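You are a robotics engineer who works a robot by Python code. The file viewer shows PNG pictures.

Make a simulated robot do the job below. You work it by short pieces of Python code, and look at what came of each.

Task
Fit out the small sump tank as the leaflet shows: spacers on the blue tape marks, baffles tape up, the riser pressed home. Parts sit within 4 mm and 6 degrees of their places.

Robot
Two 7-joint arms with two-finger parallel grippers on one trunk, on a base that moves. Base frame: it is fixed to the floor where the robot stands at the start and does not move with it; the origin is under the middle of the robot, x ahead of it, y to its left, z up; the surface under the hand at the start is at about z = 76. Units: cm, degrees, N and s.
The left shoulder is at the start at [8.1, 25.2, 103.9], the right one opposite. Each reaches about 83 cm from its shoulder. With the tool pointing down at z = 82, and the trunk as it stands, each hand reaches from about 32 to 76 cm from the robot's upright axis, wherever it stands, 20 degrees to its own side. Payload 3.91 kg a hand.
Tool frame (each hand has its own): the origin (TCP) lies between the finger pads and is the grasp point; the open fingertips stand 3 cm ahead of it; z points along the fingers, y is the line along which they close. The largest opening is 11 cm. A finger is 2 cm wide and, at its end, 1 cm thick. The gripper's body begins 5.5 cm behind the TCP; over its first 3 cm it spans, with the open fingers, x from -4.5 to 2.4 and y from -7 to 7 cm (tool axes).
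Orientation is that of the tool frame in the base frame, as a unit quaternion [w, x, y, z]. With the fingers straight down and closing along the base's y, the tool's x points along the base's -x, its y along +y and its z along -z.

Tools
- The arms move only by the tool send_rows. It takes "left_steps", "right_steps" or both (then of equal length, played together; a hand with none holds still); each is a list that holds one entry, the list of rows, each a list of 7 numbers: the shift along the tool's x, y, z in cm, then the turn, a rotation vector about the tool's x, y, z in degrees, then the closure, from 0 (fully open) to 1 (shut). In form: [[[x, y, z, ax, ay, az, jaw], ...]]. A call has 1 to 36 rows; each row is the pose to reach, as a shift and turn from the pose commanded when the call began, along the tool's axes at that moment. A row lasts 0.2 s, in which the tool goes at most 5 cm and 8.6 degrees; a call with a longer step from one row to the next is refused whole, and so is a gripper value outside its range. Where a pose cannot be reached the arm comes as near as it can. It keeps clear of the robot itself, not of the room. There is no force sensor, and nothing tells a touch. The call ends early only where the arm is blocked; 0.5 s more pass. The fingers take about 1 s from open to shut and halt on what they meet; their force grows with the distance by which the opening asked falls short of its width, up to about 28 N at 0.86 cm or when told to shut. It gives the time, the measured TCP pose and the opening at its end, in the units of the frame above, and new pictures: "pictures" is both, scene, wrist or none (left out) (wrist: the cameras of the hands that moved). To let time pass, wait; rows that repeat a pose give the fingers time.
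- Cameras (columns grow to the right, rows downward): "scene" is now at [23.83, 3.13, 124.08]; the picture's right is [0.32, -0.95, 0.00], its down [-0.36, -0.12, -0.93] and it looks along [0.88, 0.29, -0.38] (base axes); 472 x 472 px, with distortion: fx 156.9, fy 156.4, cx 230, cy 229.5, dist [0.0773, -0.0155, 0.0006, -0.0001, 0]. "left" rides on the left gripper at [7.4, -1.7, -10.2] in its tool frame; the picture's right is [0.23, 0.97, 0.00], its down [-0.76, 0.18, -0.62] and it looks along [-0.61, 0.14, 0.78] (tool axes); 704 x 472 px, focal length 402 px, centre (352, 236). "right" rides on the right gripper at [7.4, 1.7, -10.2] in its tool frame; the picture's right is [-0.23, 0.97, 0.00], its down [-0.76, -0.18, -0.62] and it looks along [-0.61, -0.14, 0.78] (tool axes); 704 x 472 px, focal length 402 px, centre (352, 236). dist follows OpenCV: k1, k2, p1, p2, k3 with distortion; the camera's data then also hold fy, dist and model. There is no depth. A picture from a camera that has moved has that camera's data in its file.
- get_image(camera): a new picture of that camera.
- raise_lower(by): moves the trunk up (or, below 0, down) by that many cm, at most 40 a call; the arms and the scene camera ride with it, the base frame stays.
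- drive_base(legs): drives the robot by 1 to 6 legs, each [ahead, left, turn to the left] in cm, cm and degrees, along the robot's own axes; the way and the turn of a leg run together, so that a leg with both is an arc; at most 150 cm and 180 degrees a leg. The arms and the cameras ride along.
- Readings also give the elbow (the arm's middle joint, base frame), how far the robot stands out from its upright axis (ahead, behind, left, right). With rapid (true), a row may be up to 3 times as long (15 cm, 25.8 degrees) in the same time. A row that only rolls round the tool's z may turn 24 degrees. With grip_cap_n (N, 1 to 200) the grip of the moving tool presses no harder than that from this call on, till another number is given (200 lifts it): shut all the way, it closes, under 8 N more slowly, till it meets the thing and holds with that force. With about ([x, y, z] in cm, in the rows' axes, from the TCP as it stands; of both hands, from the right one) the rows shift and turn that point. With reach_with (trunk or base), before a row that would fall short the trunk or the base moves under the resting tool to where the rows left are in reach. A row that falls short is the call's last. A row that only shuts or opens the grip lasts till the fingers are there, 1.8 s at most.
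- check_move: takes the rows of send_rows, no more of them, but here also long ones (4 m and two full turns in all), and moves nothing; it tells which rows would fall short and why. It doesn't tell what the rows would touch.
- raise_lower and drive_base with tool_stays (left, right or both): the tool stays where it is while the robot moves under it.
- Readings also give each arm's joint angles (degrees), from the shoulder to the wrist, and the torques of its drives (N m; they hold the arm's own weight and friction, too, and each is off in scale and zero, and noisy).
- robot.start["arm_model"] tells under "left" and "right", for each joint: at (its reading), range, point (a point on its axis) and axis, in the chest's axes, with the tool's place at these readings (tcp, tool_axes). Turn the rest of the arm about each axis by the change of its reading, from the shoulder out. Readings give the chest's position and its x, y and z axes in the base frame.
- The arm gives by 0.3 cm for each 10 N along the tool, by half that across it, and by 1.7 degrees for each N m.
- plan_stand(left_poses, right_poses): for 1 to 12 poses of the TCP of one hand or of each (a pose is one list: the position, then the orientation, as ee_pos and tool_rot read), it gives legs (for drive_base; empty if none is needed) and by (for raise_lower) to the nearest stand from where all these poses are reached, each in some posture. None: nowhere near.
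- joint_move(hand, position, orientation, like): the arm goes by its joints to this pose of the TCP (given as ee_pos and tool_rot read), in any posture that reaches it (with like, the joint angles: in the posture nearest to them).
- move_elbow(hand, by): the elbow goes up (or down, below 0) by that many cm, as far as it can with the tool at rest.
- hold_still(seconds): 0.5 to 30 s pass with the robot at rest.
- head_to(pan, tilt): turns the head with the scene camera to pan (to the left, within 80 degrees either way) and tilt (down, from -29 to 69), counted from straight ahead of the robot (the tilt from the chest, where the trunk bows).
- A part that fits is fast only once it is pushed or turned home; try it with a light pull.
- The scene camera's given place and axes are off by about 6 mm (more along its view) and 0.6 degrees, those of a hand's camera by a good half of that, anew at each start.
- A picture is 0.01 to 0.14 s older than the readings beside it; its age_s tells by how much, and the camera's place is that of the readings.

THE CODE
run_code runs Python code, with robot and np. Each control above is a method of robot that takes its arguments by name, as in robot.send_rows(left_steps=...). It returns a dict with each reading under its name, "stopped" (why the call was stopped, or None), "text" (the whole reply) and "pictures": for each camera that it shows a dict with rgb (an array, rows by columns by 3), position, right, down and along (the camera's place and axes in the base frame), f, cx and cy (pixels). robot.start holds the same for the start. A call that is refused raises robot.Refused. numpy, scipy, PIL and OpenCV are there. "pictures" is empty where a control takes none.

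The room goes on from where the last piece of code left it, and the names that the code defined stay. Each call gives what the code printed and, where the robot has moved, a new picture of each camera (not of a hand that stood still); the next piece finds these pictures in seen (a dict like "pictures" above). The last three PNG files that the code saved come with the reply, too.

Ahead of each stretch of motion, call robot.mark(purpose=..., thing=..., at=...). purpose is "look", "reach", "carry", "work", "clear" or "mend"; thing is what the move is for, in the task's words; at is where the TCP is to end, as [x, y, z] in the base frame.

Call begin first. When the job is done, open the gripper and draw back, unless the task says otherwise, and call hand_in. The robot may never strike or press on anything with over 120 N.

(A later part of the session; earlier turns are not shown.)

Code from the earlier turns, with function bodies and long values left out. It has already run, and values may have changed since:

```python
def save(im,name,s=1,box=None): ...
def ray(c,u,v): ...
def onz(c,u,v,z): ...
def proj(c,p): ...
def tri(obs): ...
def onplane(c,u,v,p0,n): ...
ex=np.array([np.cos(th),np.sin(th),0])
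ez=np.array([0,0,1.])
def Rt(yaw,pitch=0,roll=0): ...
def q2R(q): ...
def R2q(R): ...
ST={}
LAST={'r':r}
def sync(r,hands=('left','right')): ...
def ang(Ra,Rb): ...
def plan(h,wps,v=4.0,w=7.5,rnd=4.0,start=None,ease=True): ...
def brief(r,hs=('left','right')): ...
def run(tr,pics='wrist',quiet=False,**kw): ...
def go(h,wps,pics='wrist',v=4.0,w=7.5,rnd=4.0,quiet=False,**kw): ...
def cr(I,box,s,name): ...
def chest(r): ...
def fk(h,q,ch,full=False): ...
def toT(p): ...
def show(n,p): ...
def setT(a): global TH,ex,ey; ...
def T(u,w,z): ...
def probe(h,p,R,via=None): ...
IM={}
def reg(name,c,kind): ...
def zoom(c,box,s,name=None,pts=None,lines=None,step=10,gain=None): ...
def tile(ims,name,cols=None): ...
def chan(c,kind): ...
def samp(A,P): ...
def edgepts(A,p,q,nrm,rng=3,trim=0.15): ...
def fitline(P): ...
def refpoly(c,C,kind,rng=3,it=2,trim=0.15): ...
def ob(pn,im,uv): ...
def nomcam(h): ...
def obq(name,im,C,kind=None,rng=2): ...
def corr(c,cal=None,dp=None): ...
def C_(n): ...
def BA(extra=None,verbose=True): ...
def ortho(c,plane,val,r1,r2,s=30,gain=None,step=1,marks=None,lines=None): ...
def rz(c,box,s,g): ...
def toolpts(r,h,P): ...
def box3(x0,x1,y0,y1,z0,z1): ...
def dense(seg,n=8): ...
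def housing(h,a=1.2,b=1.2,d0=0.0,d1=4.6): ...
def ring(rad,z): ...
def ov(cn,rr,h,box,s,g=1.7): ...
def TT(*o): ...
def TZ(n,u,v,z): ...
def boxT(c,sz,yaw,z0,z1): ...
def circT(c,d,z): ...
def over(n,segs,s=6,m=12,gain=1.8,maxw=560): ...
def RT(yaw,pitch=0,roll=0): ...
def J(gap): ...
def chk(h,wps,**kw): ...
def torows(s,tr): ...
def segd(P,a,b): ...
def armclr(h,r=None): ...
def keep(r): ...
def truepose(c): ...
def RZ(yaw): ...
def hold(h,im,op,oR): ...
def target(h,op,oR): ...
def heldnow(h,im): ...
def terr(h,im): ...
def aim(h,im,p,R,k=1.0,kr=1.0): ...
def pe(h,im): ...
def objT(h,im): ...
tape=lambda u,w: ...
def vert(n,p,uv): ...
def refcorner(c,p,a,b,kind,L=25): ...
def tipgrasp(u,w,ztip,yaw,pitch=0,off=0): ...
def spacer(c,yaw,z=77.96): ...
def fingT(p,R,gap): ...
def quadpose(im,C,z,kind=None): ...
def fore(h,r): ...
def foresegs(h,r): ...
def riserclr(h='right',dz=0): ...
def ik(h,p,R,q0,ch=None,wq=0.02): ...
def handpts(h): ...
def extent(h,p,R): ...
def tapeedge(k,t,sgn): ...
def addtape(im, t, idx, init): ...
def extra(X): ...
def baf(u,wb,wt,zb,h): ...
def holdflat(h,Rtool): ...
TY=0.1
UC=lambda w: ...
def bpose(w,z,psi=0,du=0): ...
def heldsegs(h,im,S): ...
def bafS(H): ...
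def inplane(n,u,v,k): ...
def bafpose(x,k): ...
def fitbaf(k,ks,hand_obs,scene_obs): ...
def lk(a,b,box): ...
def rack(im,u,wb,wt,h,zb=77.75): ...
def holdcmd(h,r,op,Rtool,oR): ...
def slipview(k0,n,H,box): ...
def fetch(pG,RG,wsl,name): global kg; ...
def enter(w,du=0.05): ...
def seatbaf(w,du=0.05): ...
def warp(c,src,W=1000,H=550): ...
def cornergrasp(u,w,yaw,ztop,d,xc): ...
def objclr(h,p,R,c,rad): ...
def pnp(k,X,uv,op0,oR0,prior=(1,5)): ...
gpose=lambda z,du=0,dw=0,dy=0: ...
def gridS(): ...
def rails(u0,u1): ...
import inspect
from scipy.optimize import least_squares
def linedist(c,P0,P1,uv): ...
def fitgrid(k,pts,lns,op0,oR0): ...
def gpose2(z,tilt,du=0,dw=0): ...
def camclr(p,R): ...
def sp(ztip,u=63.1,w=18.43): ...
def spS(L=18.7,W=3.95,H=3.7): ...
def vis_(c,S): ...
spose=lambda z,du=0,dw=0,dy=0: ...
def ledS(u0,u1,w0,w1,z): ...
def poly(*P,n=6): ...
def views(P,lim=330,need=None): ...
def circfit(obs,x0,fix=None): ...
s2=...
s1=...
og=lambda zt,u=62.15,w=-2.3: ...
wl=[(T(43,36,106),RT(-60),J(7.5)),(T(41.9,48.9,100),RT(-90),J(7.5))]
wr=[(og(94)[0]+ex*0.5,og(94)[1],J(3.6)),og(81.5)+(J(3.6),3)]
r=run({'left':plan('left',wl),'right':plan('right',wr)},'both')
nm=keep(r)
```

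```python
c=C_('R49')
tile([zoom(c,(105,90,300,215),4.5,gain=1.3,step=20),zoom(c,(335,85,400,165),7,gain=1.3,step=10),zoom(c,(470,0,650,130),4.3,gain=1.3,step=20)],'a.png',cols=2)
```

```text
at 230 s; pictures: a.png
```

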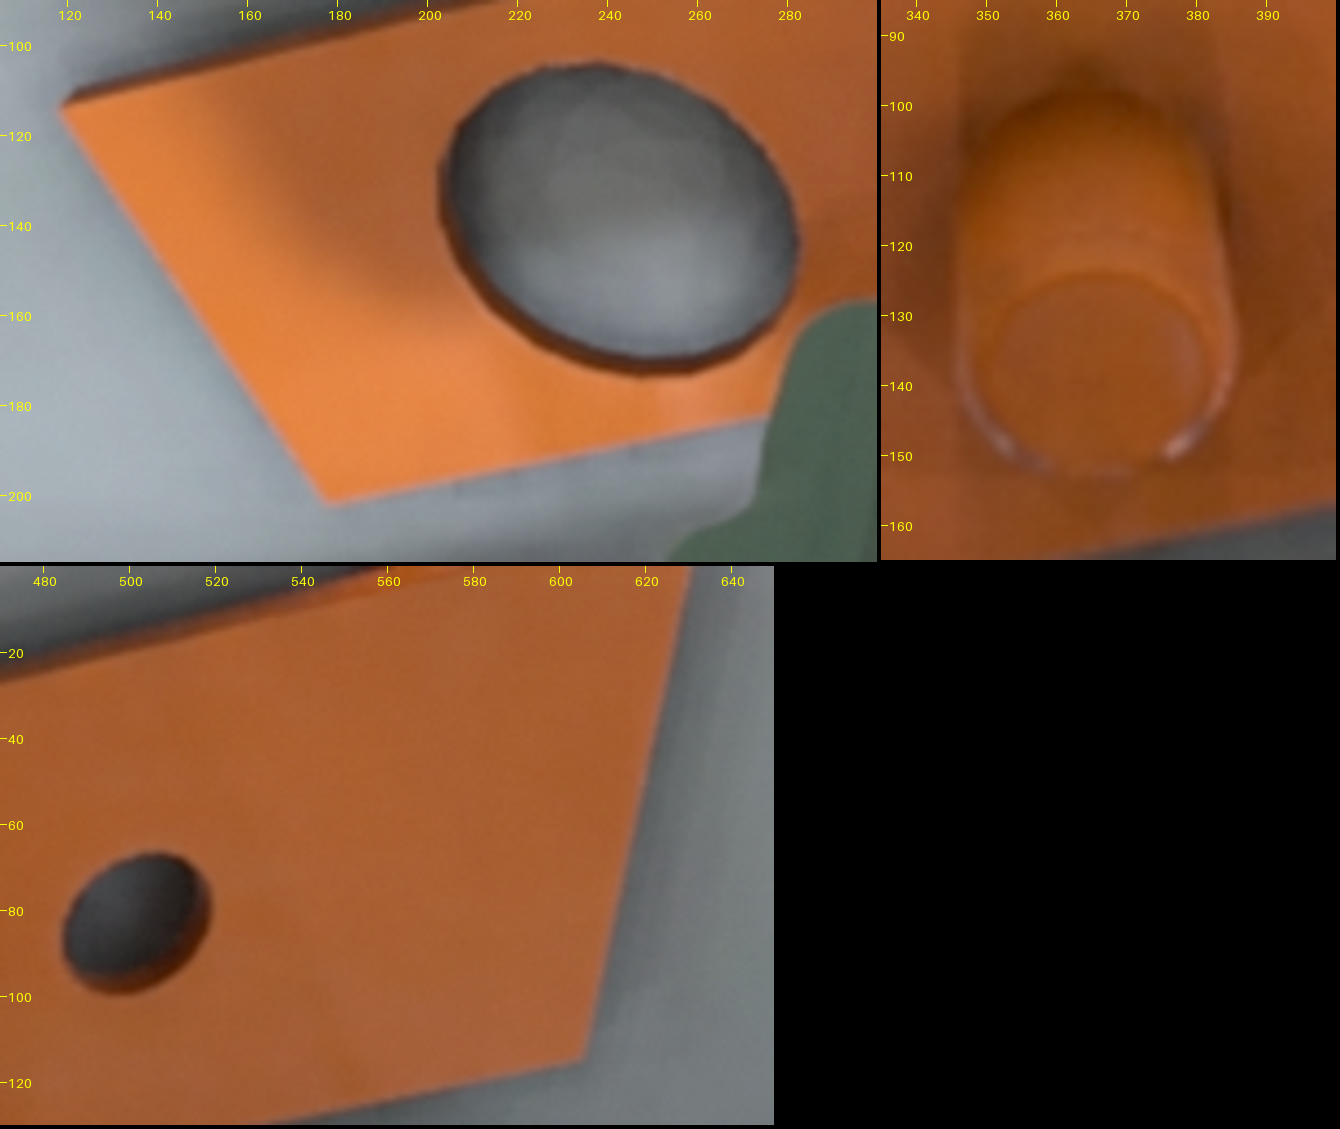

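```python
ZP=77.1
for z in (77.0,77.1,77.2):
    print(z,[TZ('R49',*uv,z).round(2) for uv in((118,114),(178,202.5),(605.5,114.7),(630.6,0),(571,2.5))],'bottom',TZ('R49',122.5,109,76.7).round(2))
hb=circfit({'R49':[(202.2,131),(237,103.7),(282.8,145),(250,173.7),(215,160),(268,116)]},(62,3,3.5,ZP),fix=ZP)
hs=circfit({'R49':[(484,86),(506,66.2),(519.3,80),(497,99.7)]},(62,-8,1.3,ZP),fix=ZP)
print('knob base',circfit({'R49':[(363,97.5),(346,114),(381,108),(352,102)]},(62,-2,1.7,ZP),fix=ZP))
for z in (78.7,79,79.3): circfit({'R49':[(366,123.3),(350,138),(381.5,137),(366,152.5)]},(62,-2,1.5,z),fix=z)
```

```text
77.0 [array([64.4 ,  8.05, 77.  ]), array([59.34,  8.07, 77.  ]), array([ 59.37, -12.75,  77.  ]), array([ 63.99, -12.75,  77.  ]), array([ 64.41, -10.63,  77.  ])] bottom [64.46  7.93 76.7 ]
77.1 [array([64.44,  7.98, 77.1 ]), array([59.41,  8.  , 77.1 ]), array([ 59.43, -12.7 ,  77.1 ]), array([ 64.03, -12.7 ,  77.1 ]), array([ 64.44, -10.59,  77.1 ])] bottom [64.46  7.93 76.7 ]
77.2 [array([64.47,  7.91, 77.2 ]), array([59.48,  7.93, 77.2 ]), array([ 59.5 , -12.64,  77.2 ]), array([ 64.06, -12.64,  77.2 ]), array([ 64.48, -10.54,  77.2 ])] bottom [64.46  7.93 76.7 ]
circle [61.95  3.29  3.6  77.1 ] rms 0.005
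circle [61.95 -8.19  1.42 77.1 ] rms 0.004
circle [61.91 -2.35  1.58 77.1 ] rms 0.001
knob base [61.91 -2.35  1.58 77.1 ]
circle [61.69 -2.32  1.32 78.7 ] rms 0.011
circle [61.86 -2.34  1.29 79.  ] rms 0.011
circle [62.03 -2.37  1.27 79.3 ] rms 0.011
at 230 s; pictures: none, as the robot has not moved
```

```python
p,R=truepose(IM['R49']);off=toT(p)-toT(ST['right']['p']);print('offset',off)
pg,Rg=og(77.5,61.94-off[0]*0.5-0.03,-2.35-off[1]*0.5)
r=go('right',[(pg,Rg,J(2.8))],pics=None,v=1.5);armclr('right')
r=go('right',[(pg,Rg,J(0.6))],pics='wrist');nm=keep(r);print(nm)
def plateS(W,L,t,holes,kd=1.6,kh=2.0):
    S=[dense(s,6) for s in box3(-W/2,W/2,-L/2,L/2,0,t)]
    ci=lambda y,d,z:np.array([[d/2*np.cos(a),y+d/2*np.sin(a),z] for a in np.linspace(0,2*np.pi,33)])
    return S+[ci(y,d,t) for y,d in holes]+[ci(0,kd,t),ci(0,kd,t+kh)]
OP=plateS(5.02,20.66,0.43,[(5.64,3.6),(-5.84,1.42)])
opw=[T(61.94,-2.35,76.7)+s@RZ(0).T for s in OP]
c=C_(nm[0]);zoom(c,(0,0,704,330),2,'a.png',lines=vis_(c,opw),gain=1.3,step=50)
```

```text
offset [-0.13  0.01 -0.1 ]
right pos [58.71 20.62 80.51] err [-0.06  0.    0.02] ang 0.31 gap 2.81 q [124.0, 11.9, -126.9, 81.3, -70.6, 59.0, 60.2] tq [18.53, 0.99, 6.23, -0.95, -0.04, 0.04, -0.04] elb [54.6, -4.41, 115.48]
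t 231.7 stopped None chest [11.53, 10.38, 114.28]
 arm: elbow [ 49. -24. 116.] wrist [64. -2. 99.] forearm axis to rim 7.6 TCP [62.18 -2.33 80.51]
right pos [58.72 20.61 80.51] err [-0.05 -0.01  0.02] ang 0.33 gap 1.45 q [124.0, 11.9, -126.9, 81.3, -70.7, 59.0, 60.2] tq [18.34, 1.73, 5.83, -0.69, -0.04, -0.06, -0.08] elb [54.6, -4.41, 115.48]
t 232.3 stopped None chest [11.54, 10.37, 114.28]
pictures ['R50']
['R50']
at 232 s; pictures: scene, right, a.png
```

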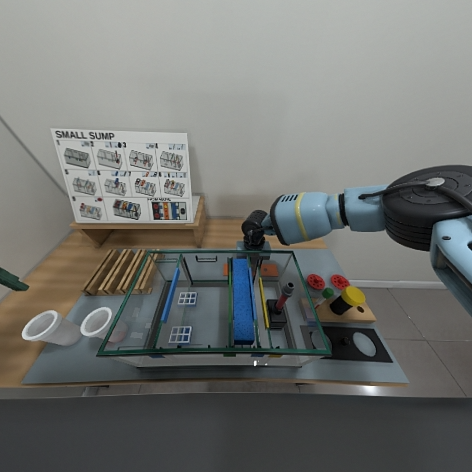

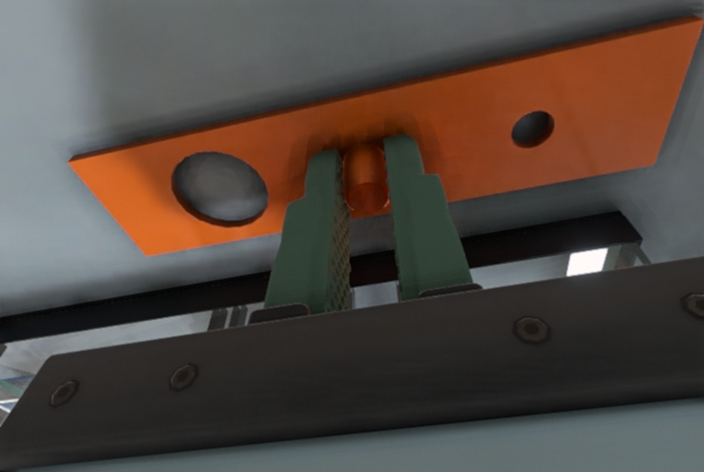

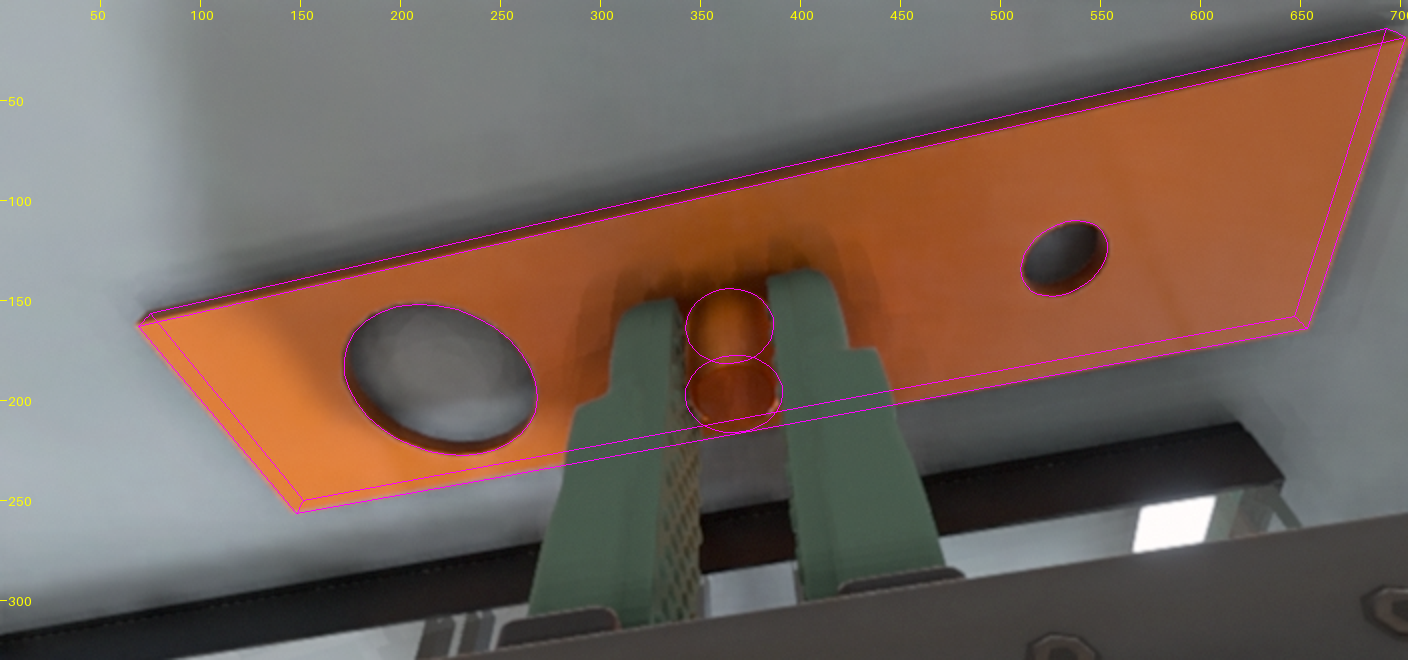

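```python
hold('right','R50',T(61.94,-2.35,76.7),RZ(0))
WO=12.2
opose=lambda z,du=0,dw=0,dy=0:target('right',T(UC(WO)+du,WO+dw,z),RZ(-90+TY+dy))
wr=[(pg+ez*1.0,Rg,None,0.6),(pg+ez*22.5,Rg,None,3.5),opose(99.5)+(None,3.5),opose(96.3)+(None,1.5)]
chk('right',wr+[opose(92.7)+(None,)])
robot.mark(purpose='carry',thing='orange plate',at=[float(x) for x in opose(92.75)[0]])
r=go('right',wr,pics='both',rnd=2.0,w=7);nm=keep(r);print(nm);armclr('right');objT('right',nm[1])
seat=[poly(T(35.42,9.6,92.75),T(36.45,9.6,92.75),T(36.45,14.8,92.75),T(35.42,14.8,92.75)),poly(T(56.42,9.6,92.75),T(55.4,9.6,92.75),T(55.4,14.8,92.75),T(56.42,14.8,92.75))]
rimin=[poly(T(UC(-5)-10.5,-5,95.65),T(UC(27)-10.5,27.55,95.65),T(UC(27)+10.5,27.55,95.65),T(UC(-5)+10.5,-5,95.65),n=12)]
c=C_(nm[1]);zoom(c,(0,0,704,330),2,'a.png',lines=vis_(c,heldsegs('right',nm[1],OP))+[(x,(0,255,255)) for x in vis_(c,seat+rimin)],gain=1.3,step=50)
c=C_(nm[0]);zoom(c,(160,235,240,365),8,'b.png',lines=vis_(c,heldsegs('right',nm[1],OP))+[(x,(0,255,255)) for x in vis_(c,seat+rimin)],gain=1.3,step=10)
```

```text
in hand [ 0.06 -0.04  3.77]
right 23 every row is in reach
right pos [ 38.2   27.88 100.02] err [-0.09 -0.04 -0.04] ang 0.22 gap 1.45 q [162.0, -4.1, -121.4, 108.1, -45.4, 47.7, 172.5] tq [13.3, 7.19, 5.28, -3.65, -0.09, -0.06, -0.09] elb [43.23, 1.07, 135.96]
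t 237.3 stopped None chest [11.5, 10.24, 114.61]
pictures ['S55', 'R51']
['S55', 'R51']
 arm: elbow [ 41. -15. 136.] wrist [ 46.  10. 119.] forearm axis to rim 25.7 TCP [ 45.76  11.94 100.02]
held at [45.63 12.38 96.16] rot [ -0.1   -0.02 -89.79]
at 237 s; pictures: scene, right, a.png, b.png
```

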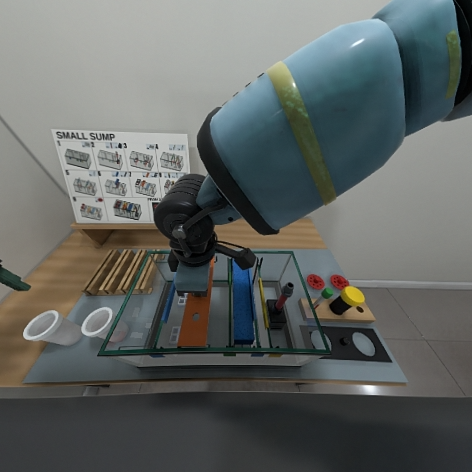

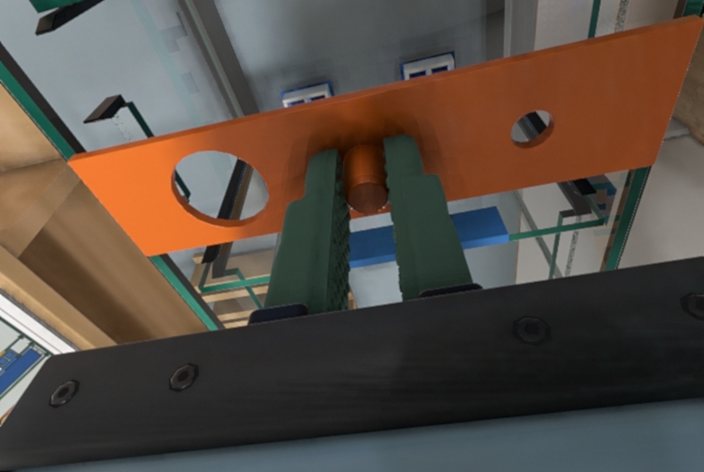

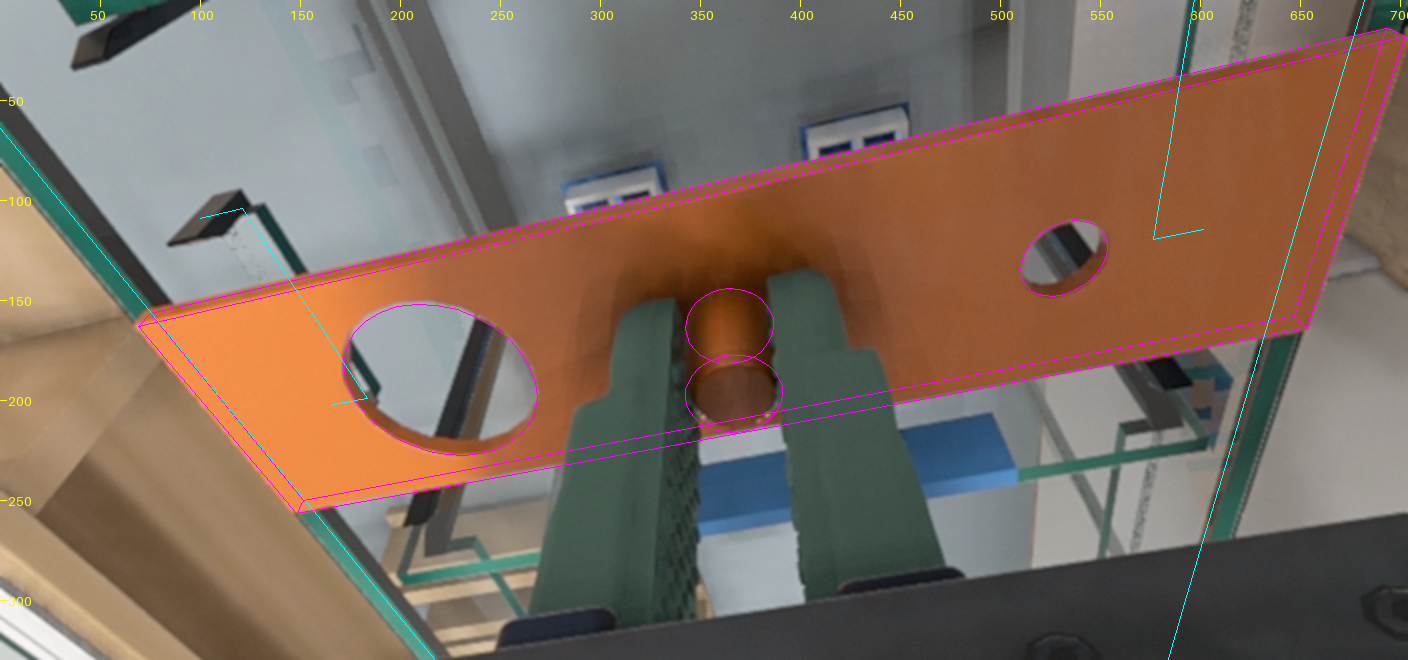

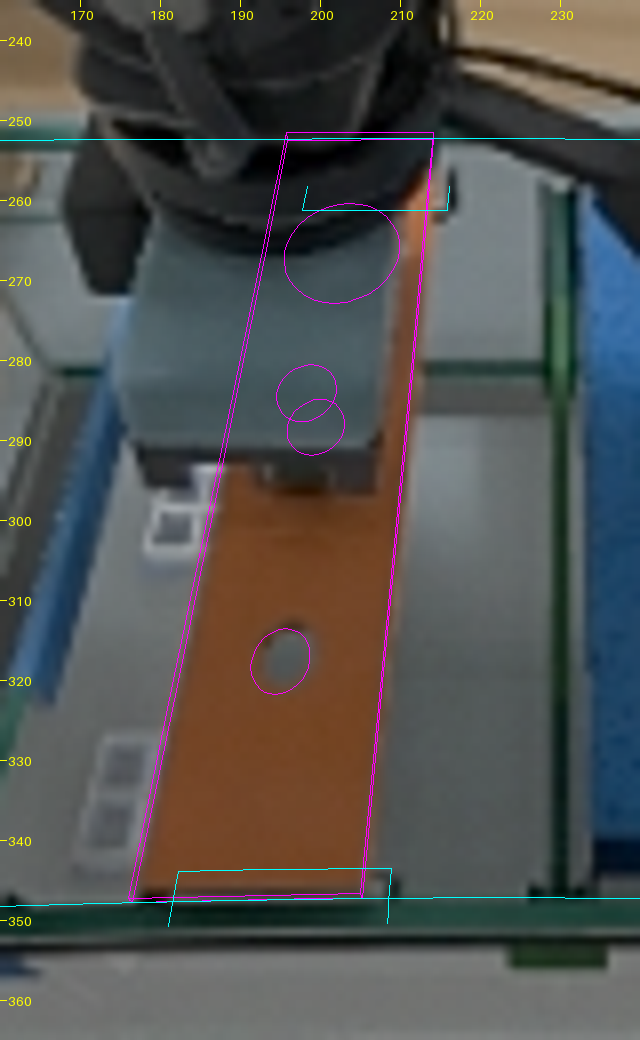

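```python
c=C_('R51')
tile([zoom(c,(0,35,160,175),4.5,gain=1.4,step=10),zoom(c,(140,240,240,335),6,gain=1.4,step=10),zoom(c,(585,150,670,280),5,gain=1.4,step=10),zoom(c,(575,0,704,60),5,gain=1.4,step=10)],'a.png',cols=2)
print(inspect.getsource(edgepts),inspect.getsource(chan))
```

```text
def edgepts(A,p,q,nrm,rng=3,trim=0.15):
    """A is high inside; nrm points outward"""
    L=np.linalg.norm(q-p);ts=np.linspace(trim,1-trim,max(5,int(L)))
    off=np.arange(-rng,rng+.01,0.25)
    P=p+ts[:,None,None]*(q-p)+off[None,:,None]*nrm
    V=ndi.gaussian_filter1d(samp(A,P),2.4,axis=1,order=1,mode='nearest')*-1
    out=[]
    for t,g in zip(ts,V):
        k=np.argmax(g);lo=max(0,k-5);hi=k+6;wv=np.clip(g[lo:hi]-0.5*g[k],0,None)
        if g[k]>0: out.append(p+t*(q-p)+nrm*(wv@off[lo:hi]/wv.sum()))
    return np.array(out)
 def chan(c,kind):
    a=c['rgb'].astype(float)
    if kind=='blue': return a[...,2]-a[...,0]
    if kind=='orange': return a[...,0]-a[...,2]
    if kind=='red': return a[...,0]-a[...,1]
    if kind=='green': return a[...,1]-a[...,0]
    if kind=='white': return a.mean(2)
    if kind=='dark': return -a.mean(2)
at 237 s; pictures: a.png
```

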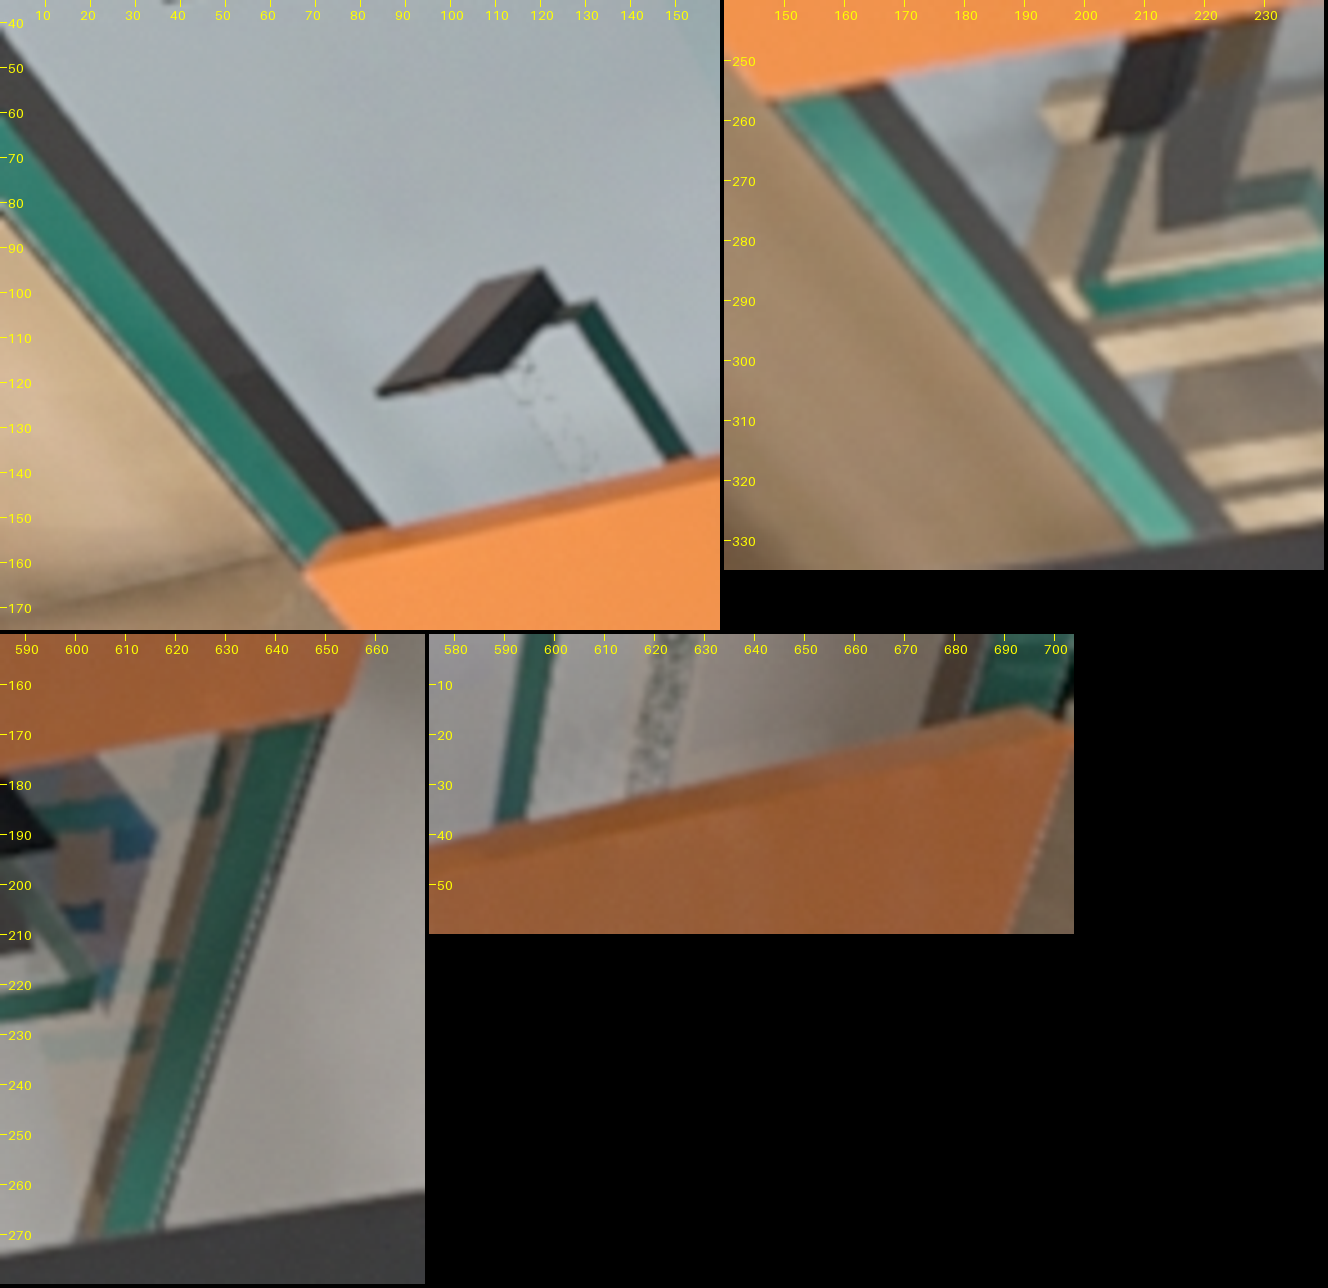

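```python
for z in (95.65,95.5):
    print(z,'far',[TZ('R51',*uv,z).round(2) for uv in((0,60.5),(76,153),(158.5,255),(218,329))],'near',[TZ('R51',*uv,z).round(2) for uv in((686,0),(682.7,16),(635.5,169),(605.5,270.5))])
print('ledge',TZ('R51',127.5,105.5,92.75),TZ('R51',127.5,105.5,92.6),'near',TZ('R51',594,37.5,92.75),TZ('R51',594,37.5,92.6),'stop tip',TZ('R51',83,122.5,94.3),TZ('R51',83,122.5,94.15))
print('ledge other corner in hole');zoom(C_('R51'),(160,160,210,215),12,'a.png',gain=1.4)
op_,oR_=heldnow('right','R51');print([toT(op_+oR_@np.array([x,y,0])).round(2) for x in(-2.51,2.51) for y in(-10.33,10.33)])
print(LAST['r']['text'])
```

```text
95.65 far [array([56.31,  6.48, 95.65]), array([56.28,  9.98, 95.65]), array([56.28, 15.71, 95.65]), array([56.3 , 22.07, 95.65])] near [array([35.29,  9.59, 95.65]), array([35.24, 10.04, 95.65]), array([35.24, 15.73, 95.65]), array([35.18, 21.99, 95.65])]
95.5 far [array([56.45,  6.5 , 95.5 ]), array([56.41, 10.05, 95.5 ]), array([56.41, 15.83, 95.5 ]), array([56.43, 22.27, 95.5 ])] near [array([35.18,  9.64, 95.5 ]), array([35.13, 10.1 , 95.5 ]), array([35.14, 15.85, 95.5 ]), array([35.08, 22.19, 95.5 ])]
ledge [55.19  9.71 92.75] [55.29  9.76 92.6 ] near [36.33 11.33 92.75] [36.25 11.39 92.6 ] stop tip [56.27  9.42 94.3 ] [56.39  9.47 94.15]
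ledge other corner in hole
[array([35.3 , 14.85, 96.18]), array([55.96, 14.92, 96.14]), array([35.31,  9.83, 96.18]), array([55.97,  9.9 , 96.15])]
time: 237.3
left_ee_pos: [21.05, 60.75, 100.09]
left_tool_rot: [-0.002, 0.563, 0.826, 0.0]
left_finger_gap: 7.48
left_joint angles: [140.7, 96.0, -101.4, 131.1, 96.4, -101.1, -54.3]
left_joint torques: [4.83, -3.24, 5.85, -0.01, -0.11, 0.04, -0.15]
left_elbow: [-8.62, 65.29, 112.83]
right_ee_pos: [38.2, 27.88, 100.02]
right_tool_rot: [-0.022, 0.827, -0.56, -0.036]
right_finger_gap: 1.45
right_joint angles: [162.0, -4.1, -121.4, 108.1, -45.4, 47.7, 172.5]
right_joint torques: [13.3, 7.19, 5.28, -3.65, -0.09, -0.06, -0.09]
right_elbow: [43.23, 1.07, 135.96]
right joints allow a turn about the tool's z of: [0.0, -360.0]
trunk travel left (down, up): [-40.1, 11.4]
robot x, y, heading: [7.41, 8.18, 21.7]
stands out: [41.5, 29.1, 65.4, 31.4]
chest position: [11.5, 10.24, 114.61]
chest axes: [[0.8291, 0.3312, -0.4504], [-0.371, 0.9286, -0.0001], [0.4182, 0.1672, 0.8928]]
head pan, tilt: [0.0, 45.1]
at 237 s; pictures: a.png
```

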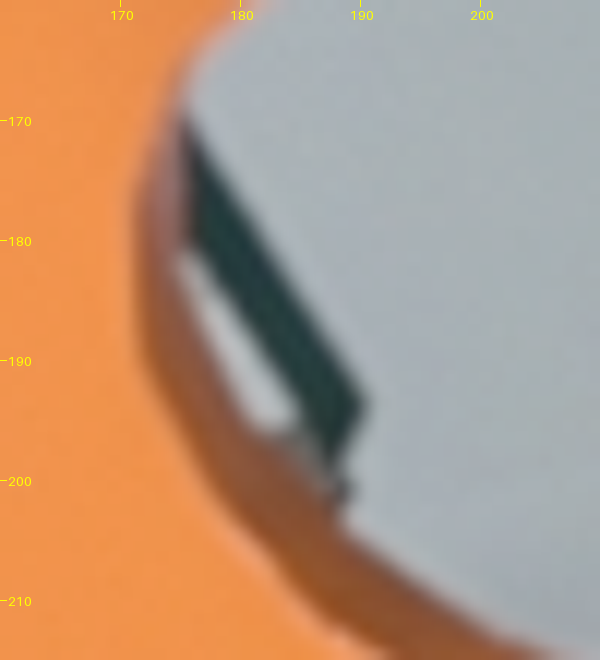

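```python
r=go('right',[opose(96.1,0.13,0)+(None,0.3),opose(95.1,0.13,0)+(None,0.4)],pics='both',rnd=0.05);nm=keep(r);print(nm);objT('right',nm[1])
c=C_(nm[1]);zoom(c,(0,0,704,330),2,'a.png',lines=vis_(c,heldsegs('right',nm[1],OP))+[(x,(0,255,255)) for x in vis_(c,seat+rimin)],gain=1.3,step=50)
```

```text
right pos [38.29 27.99 98.82] err [-0.12  0.02 -0.04] ang 0.22 gap 1.45 q [161.0, -5.0, -122.6, 108.0, -46.3, 46.2, 172.8] tq [13.5, 6.77, 5.23, -3.84, -0.08, -0.1, -0.05] elb [43.73, 1.54, 135.58]
t 238.6 stopped None chest [11.51, 10.23, 114.61]
pictures ['S56', 'R52']
['S56', 'R52']
held at [45.91 12.18 94.91] rot [ -0.22  -0.03 -89.88]
at 239 s; pictures: scene, right, a.png
```

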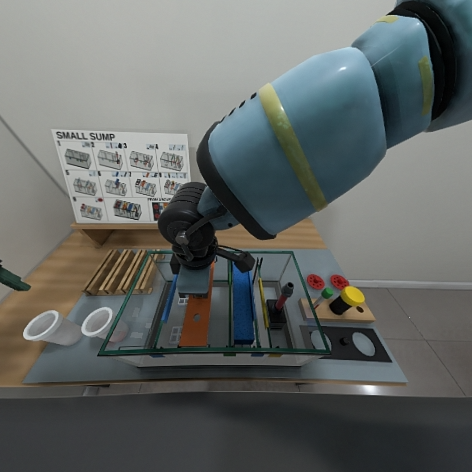

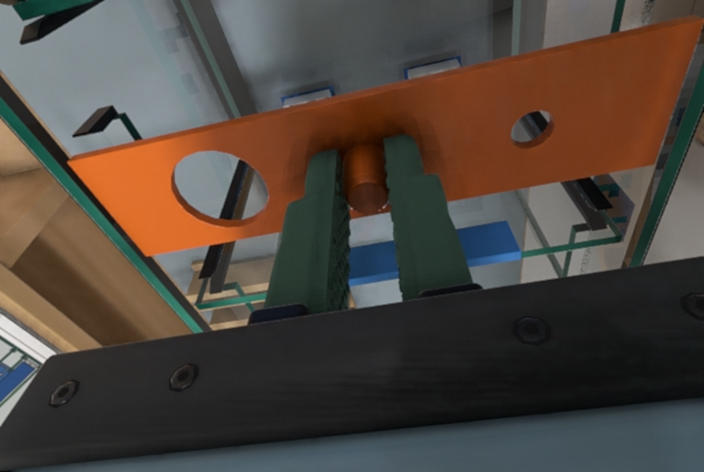

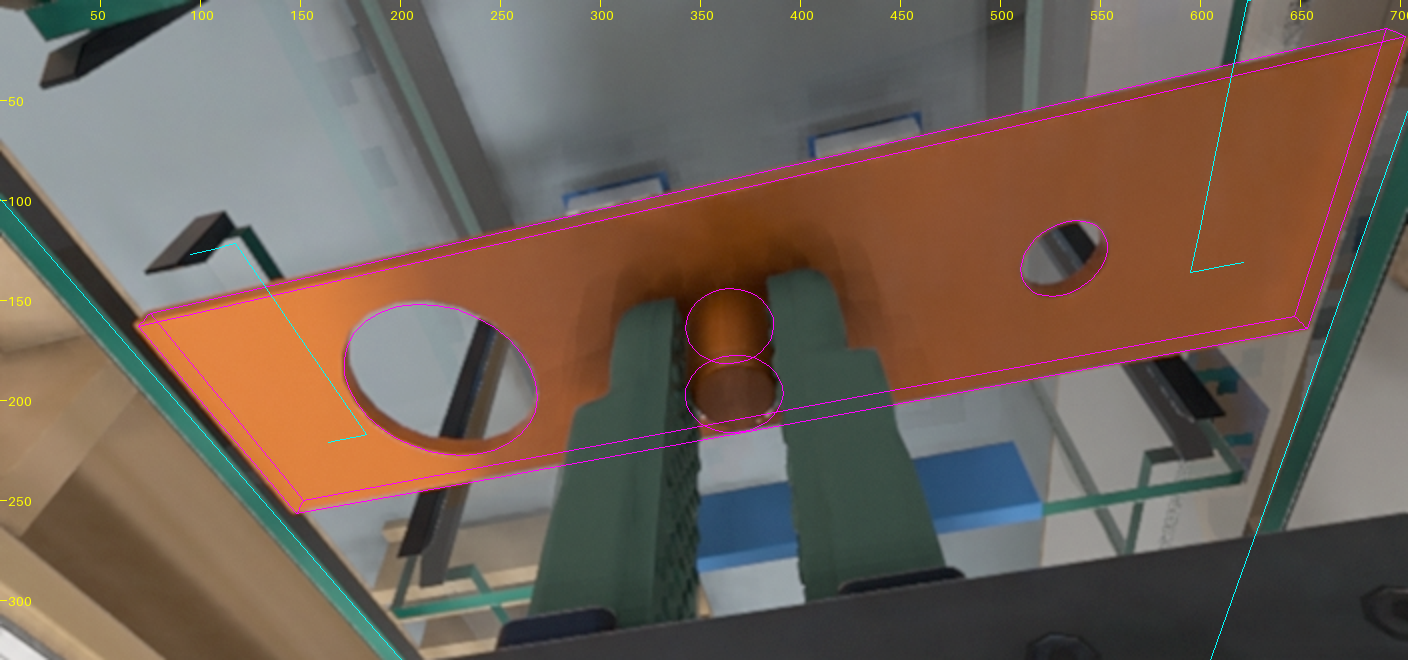

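```python
print(TZ('R52',118.5,116.5,92.75),TZ('R52',72.5,136,94.3))
r=go('right',[opose(94.5,0.12,-0.09)+(None,0.5),opose(93.05,0.12,-0.09)+(None,0.5)],pics='both',rnd=0.2);nm=keep(r);print(nm);objT('right',nm[1])
c=C_(nm[1]);zoom(c,(0,0,704,330),2,'a.png',lines=vis_(c,heldsegs('right',nm[1],OP))+[(x,(0,255,255)) for x in vis_(c,seat)],gain=1.3,step=50)
zoom(c,(30,110,130,190),9,'b.png',gain=1.4)
```

```text
[55.23  9.4  92.75] [56.25  9.15 94.3 ]
right pos [38.3  27.99 96.81] err [-0.13  0.11  0.  ] ang 0.5 gap 1.45 q [160.5, -7.0, -125.3, 108.6, -46.5, 42.2, 172.6] tq [13.17, 7.39, 3.44, -2.83, -0.12, 0.47, 0.0] elb [43.39, 2.55, 135.08]
t 240.1 stopped None chest [11.49, 10.26, 114.61]
pictures ['S57', 'R53']
['S57', 'R53']
held at [45.89 12.23 92.92] rot [ -0.08   0.09 -89.63]
at 240 s; pictures: scene, right, a.png, b.png
```

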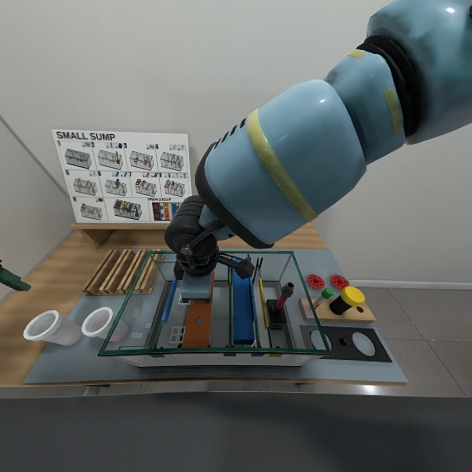

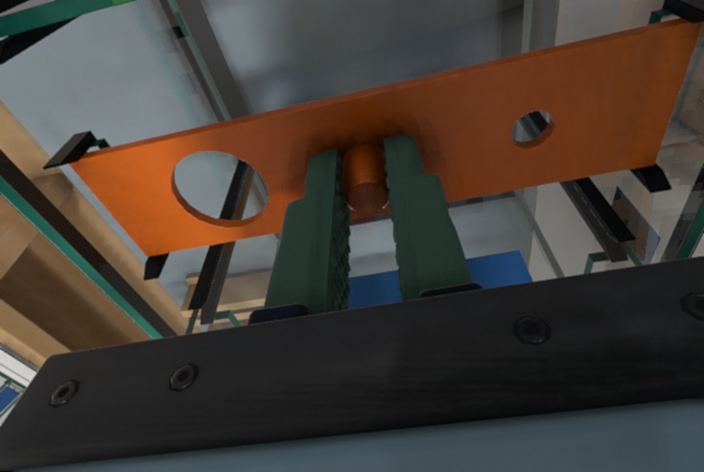

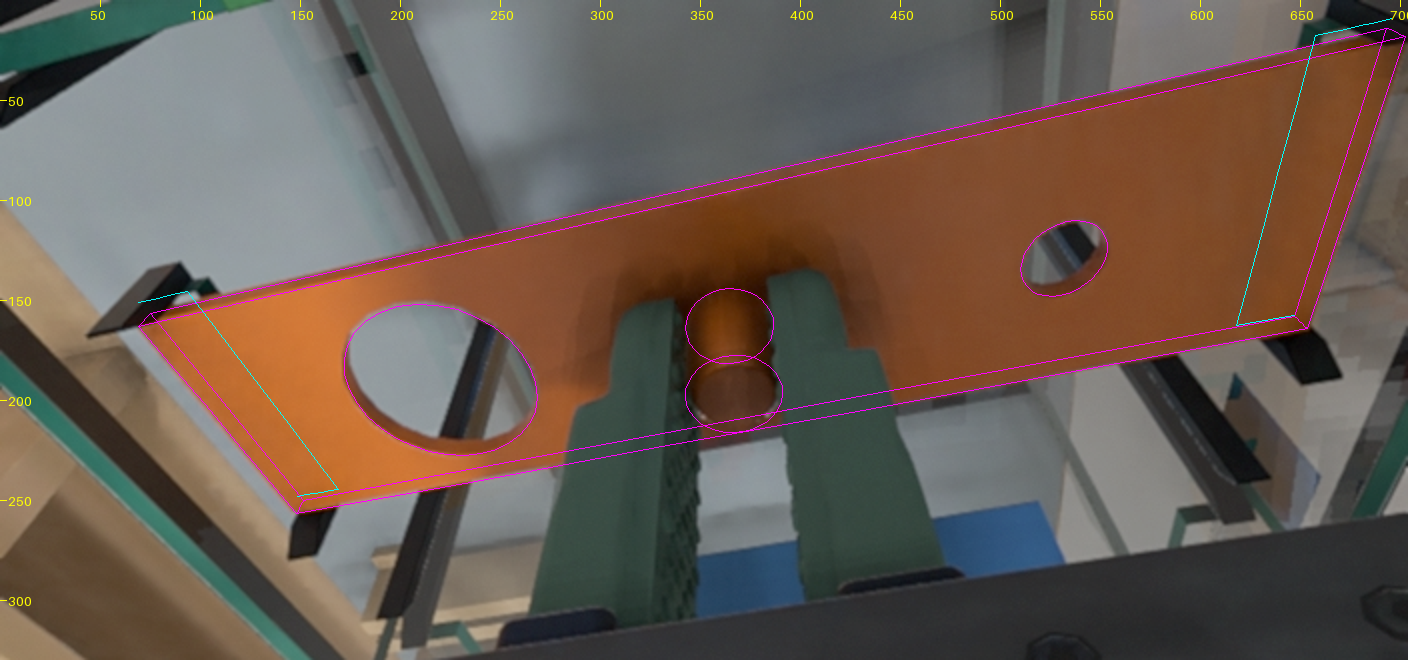

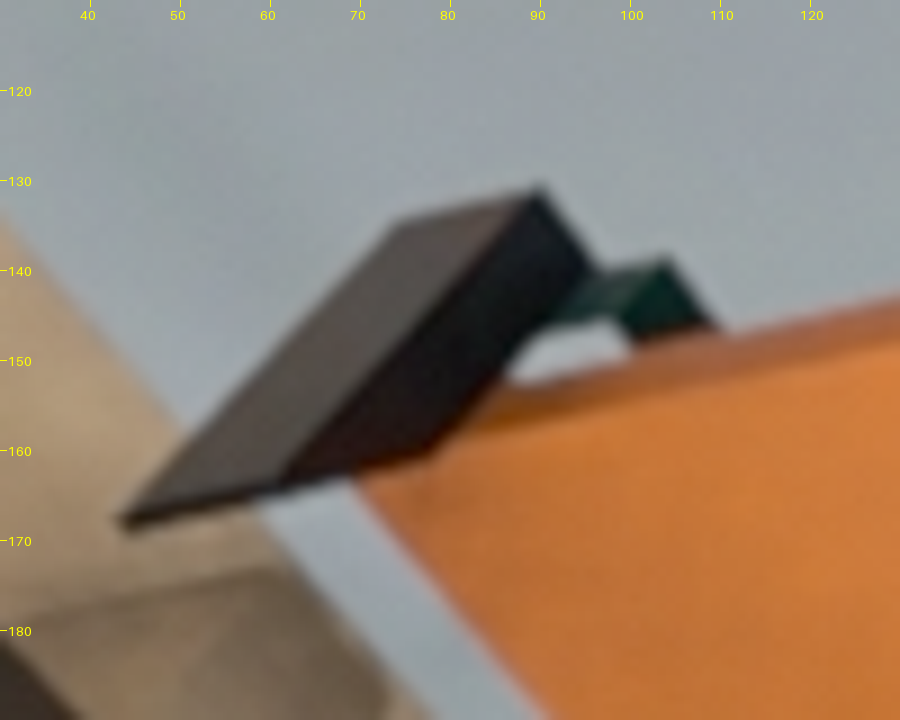

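```python
r=go('right',[opose(92.8,0.12,0.0)+(None,0.3)],pics='wrist');nm=keep(r);print(nm);objT('right',nm[0])
c=C_(nm[0]);tile([zoom(c,(30,110,130,190),7,gain=1.4),zoom(c,(620,0,704,80),7,gain=1.6)],'b.png')
```

```text
right pos [38.31 28.02 96.48] err [-0.09  0.05 -0.08] ang 0.43 gap 1.45 q [160.3, -7.3, -125.5, 108.5, -46.6, 42.1, 172.7] tq [13.18, 6.92, 4.33, -3.39, 0.05, 0.29, -0.06] elb [43.05, 3.05, 134.75]
t 240.6 stopped None chest [11.51, 10.23, 114.61]
pictures ['R54']
['R54']
held at [45.94 12.28 92.69] rot [ -0.12   0.02 -89.71]
at 241 s; pictures: scene, b.png
```

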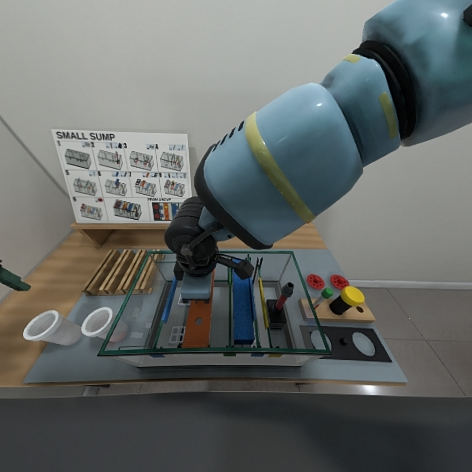

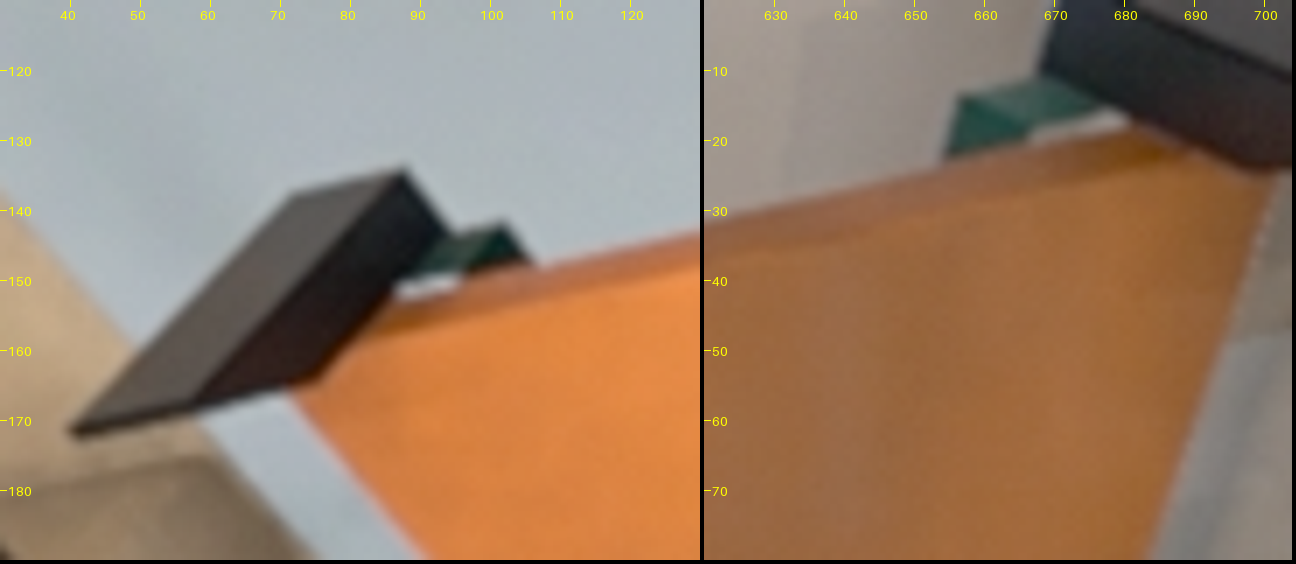

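```python
p,R=ST['right']['p'].copy(),ST['right']['R'].copy()
robot.mark(purpose='clear',thing='orange plate',at=[float(x) for x in p+ez*6])
r=go('right',[(p,R,J(3.0))],pics='wrist');nm=keep(r);print(nm)
c=C_(nm[0]);tile([zoom(c,(30,110,130,190),5,gain=1.4),zoom(c,(620,0,704,80),5,gain=1.6),zoom(C_('S54'),(295,275,400,375),6,gain=1.6)],'b.png')
vv=views(np.array([T(39.5,-26,78.5)]))
```

```text
right pos [38.27 27.99 96.46] err [-0.13  0.02 -0.1 ] ang 0.43 gap 2.98 q [160.4, -7.3, -125.5, 108.6, -46.6, 42.0, 172.8] tq [12.93, 6.89, 4.8, -3.59, -0.01, 0.05, -0.09] elb [43.05, 3.05, 134.75]
t 241.2 stopped None chest [11.5, 10.22, 114.61]
pictures ['R55']
['R55']
R0 [ 29.  -5. 125.] d 52 [261. 126.]
R3 [ 33. -24. 120.] d 42 [353.   9.]
R12 [ 47.   1. 105.] d 39 [340. 276.]
R17 [ 47.  -1. 113.] d 43 [340. 230.]
R18 [ 47.  -1. 109.] d 40 [338. 253.]
R19 [ 47.  -1. 108.] d 40 [338. 257.]
R20 [ 47.  -1. 109.] d 40 [338. 252.]
R21 [ 47.  -1. 108.] d 40 [337. 256.]
L21 [ 58.   1. 117.] d 51 [523. 127.]
L22 [ 58.   1. 117.] d 51 [523. 127.]
L23 [ 58.   1. 117.] d 51 [523. 127.]
L24 [ 59.   2. 116.] d 51 [535.  88.]
L25 [ 60.  -1. 112.] d 46 [591.  84.]
L26 [ 60.  -1. 101.] d 39 [620. 174.]
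L27 [60. -1. 97.] d 37 [632. 210.]
L31 [ 53.   9. 120.] d 56 [569. 192.]
L32 [ 53.   7. 115.] d 52 [629. 177.]
L36 [ 53.   3. 121.] d 54 [530. 172.]
L37 [ 53.   2. 117.] d 50 [581. 161.]
L38 [ 53.   2. 104.] d 40 [652. 238.]
L41 [ 53.  22. 121.] d 66 [648. 224.]
R38 [ 49.  13. 106.] d 49 [324. 182.]
R39 [ 49.  14. 104.] d 48 [326. 195.]
R40 [ 49.  13. 102.] d 47 [324. 204.]
R41 [ 49.  15. 100.] d 47 [309. 133.]
R42 [49. 15. 99.] d 47 [308. 126.]
R43 [49. 15. 96.] d 46 [314. 164.]
R44 [49. 15. 96.] d 45 [314. 168.]
R45 [ 49.  16. 101.] d 48 [312. 131.]
R46 [ 71.  -7. 111.] d 49 [590. 184.]
R47 [ 71.  -7. 111.] d 49 [590. 184.]
R48 [ 71.  -7. 111.] d 49 [589. 185.]
at 241 s; pictures: scene, right, b.png
```

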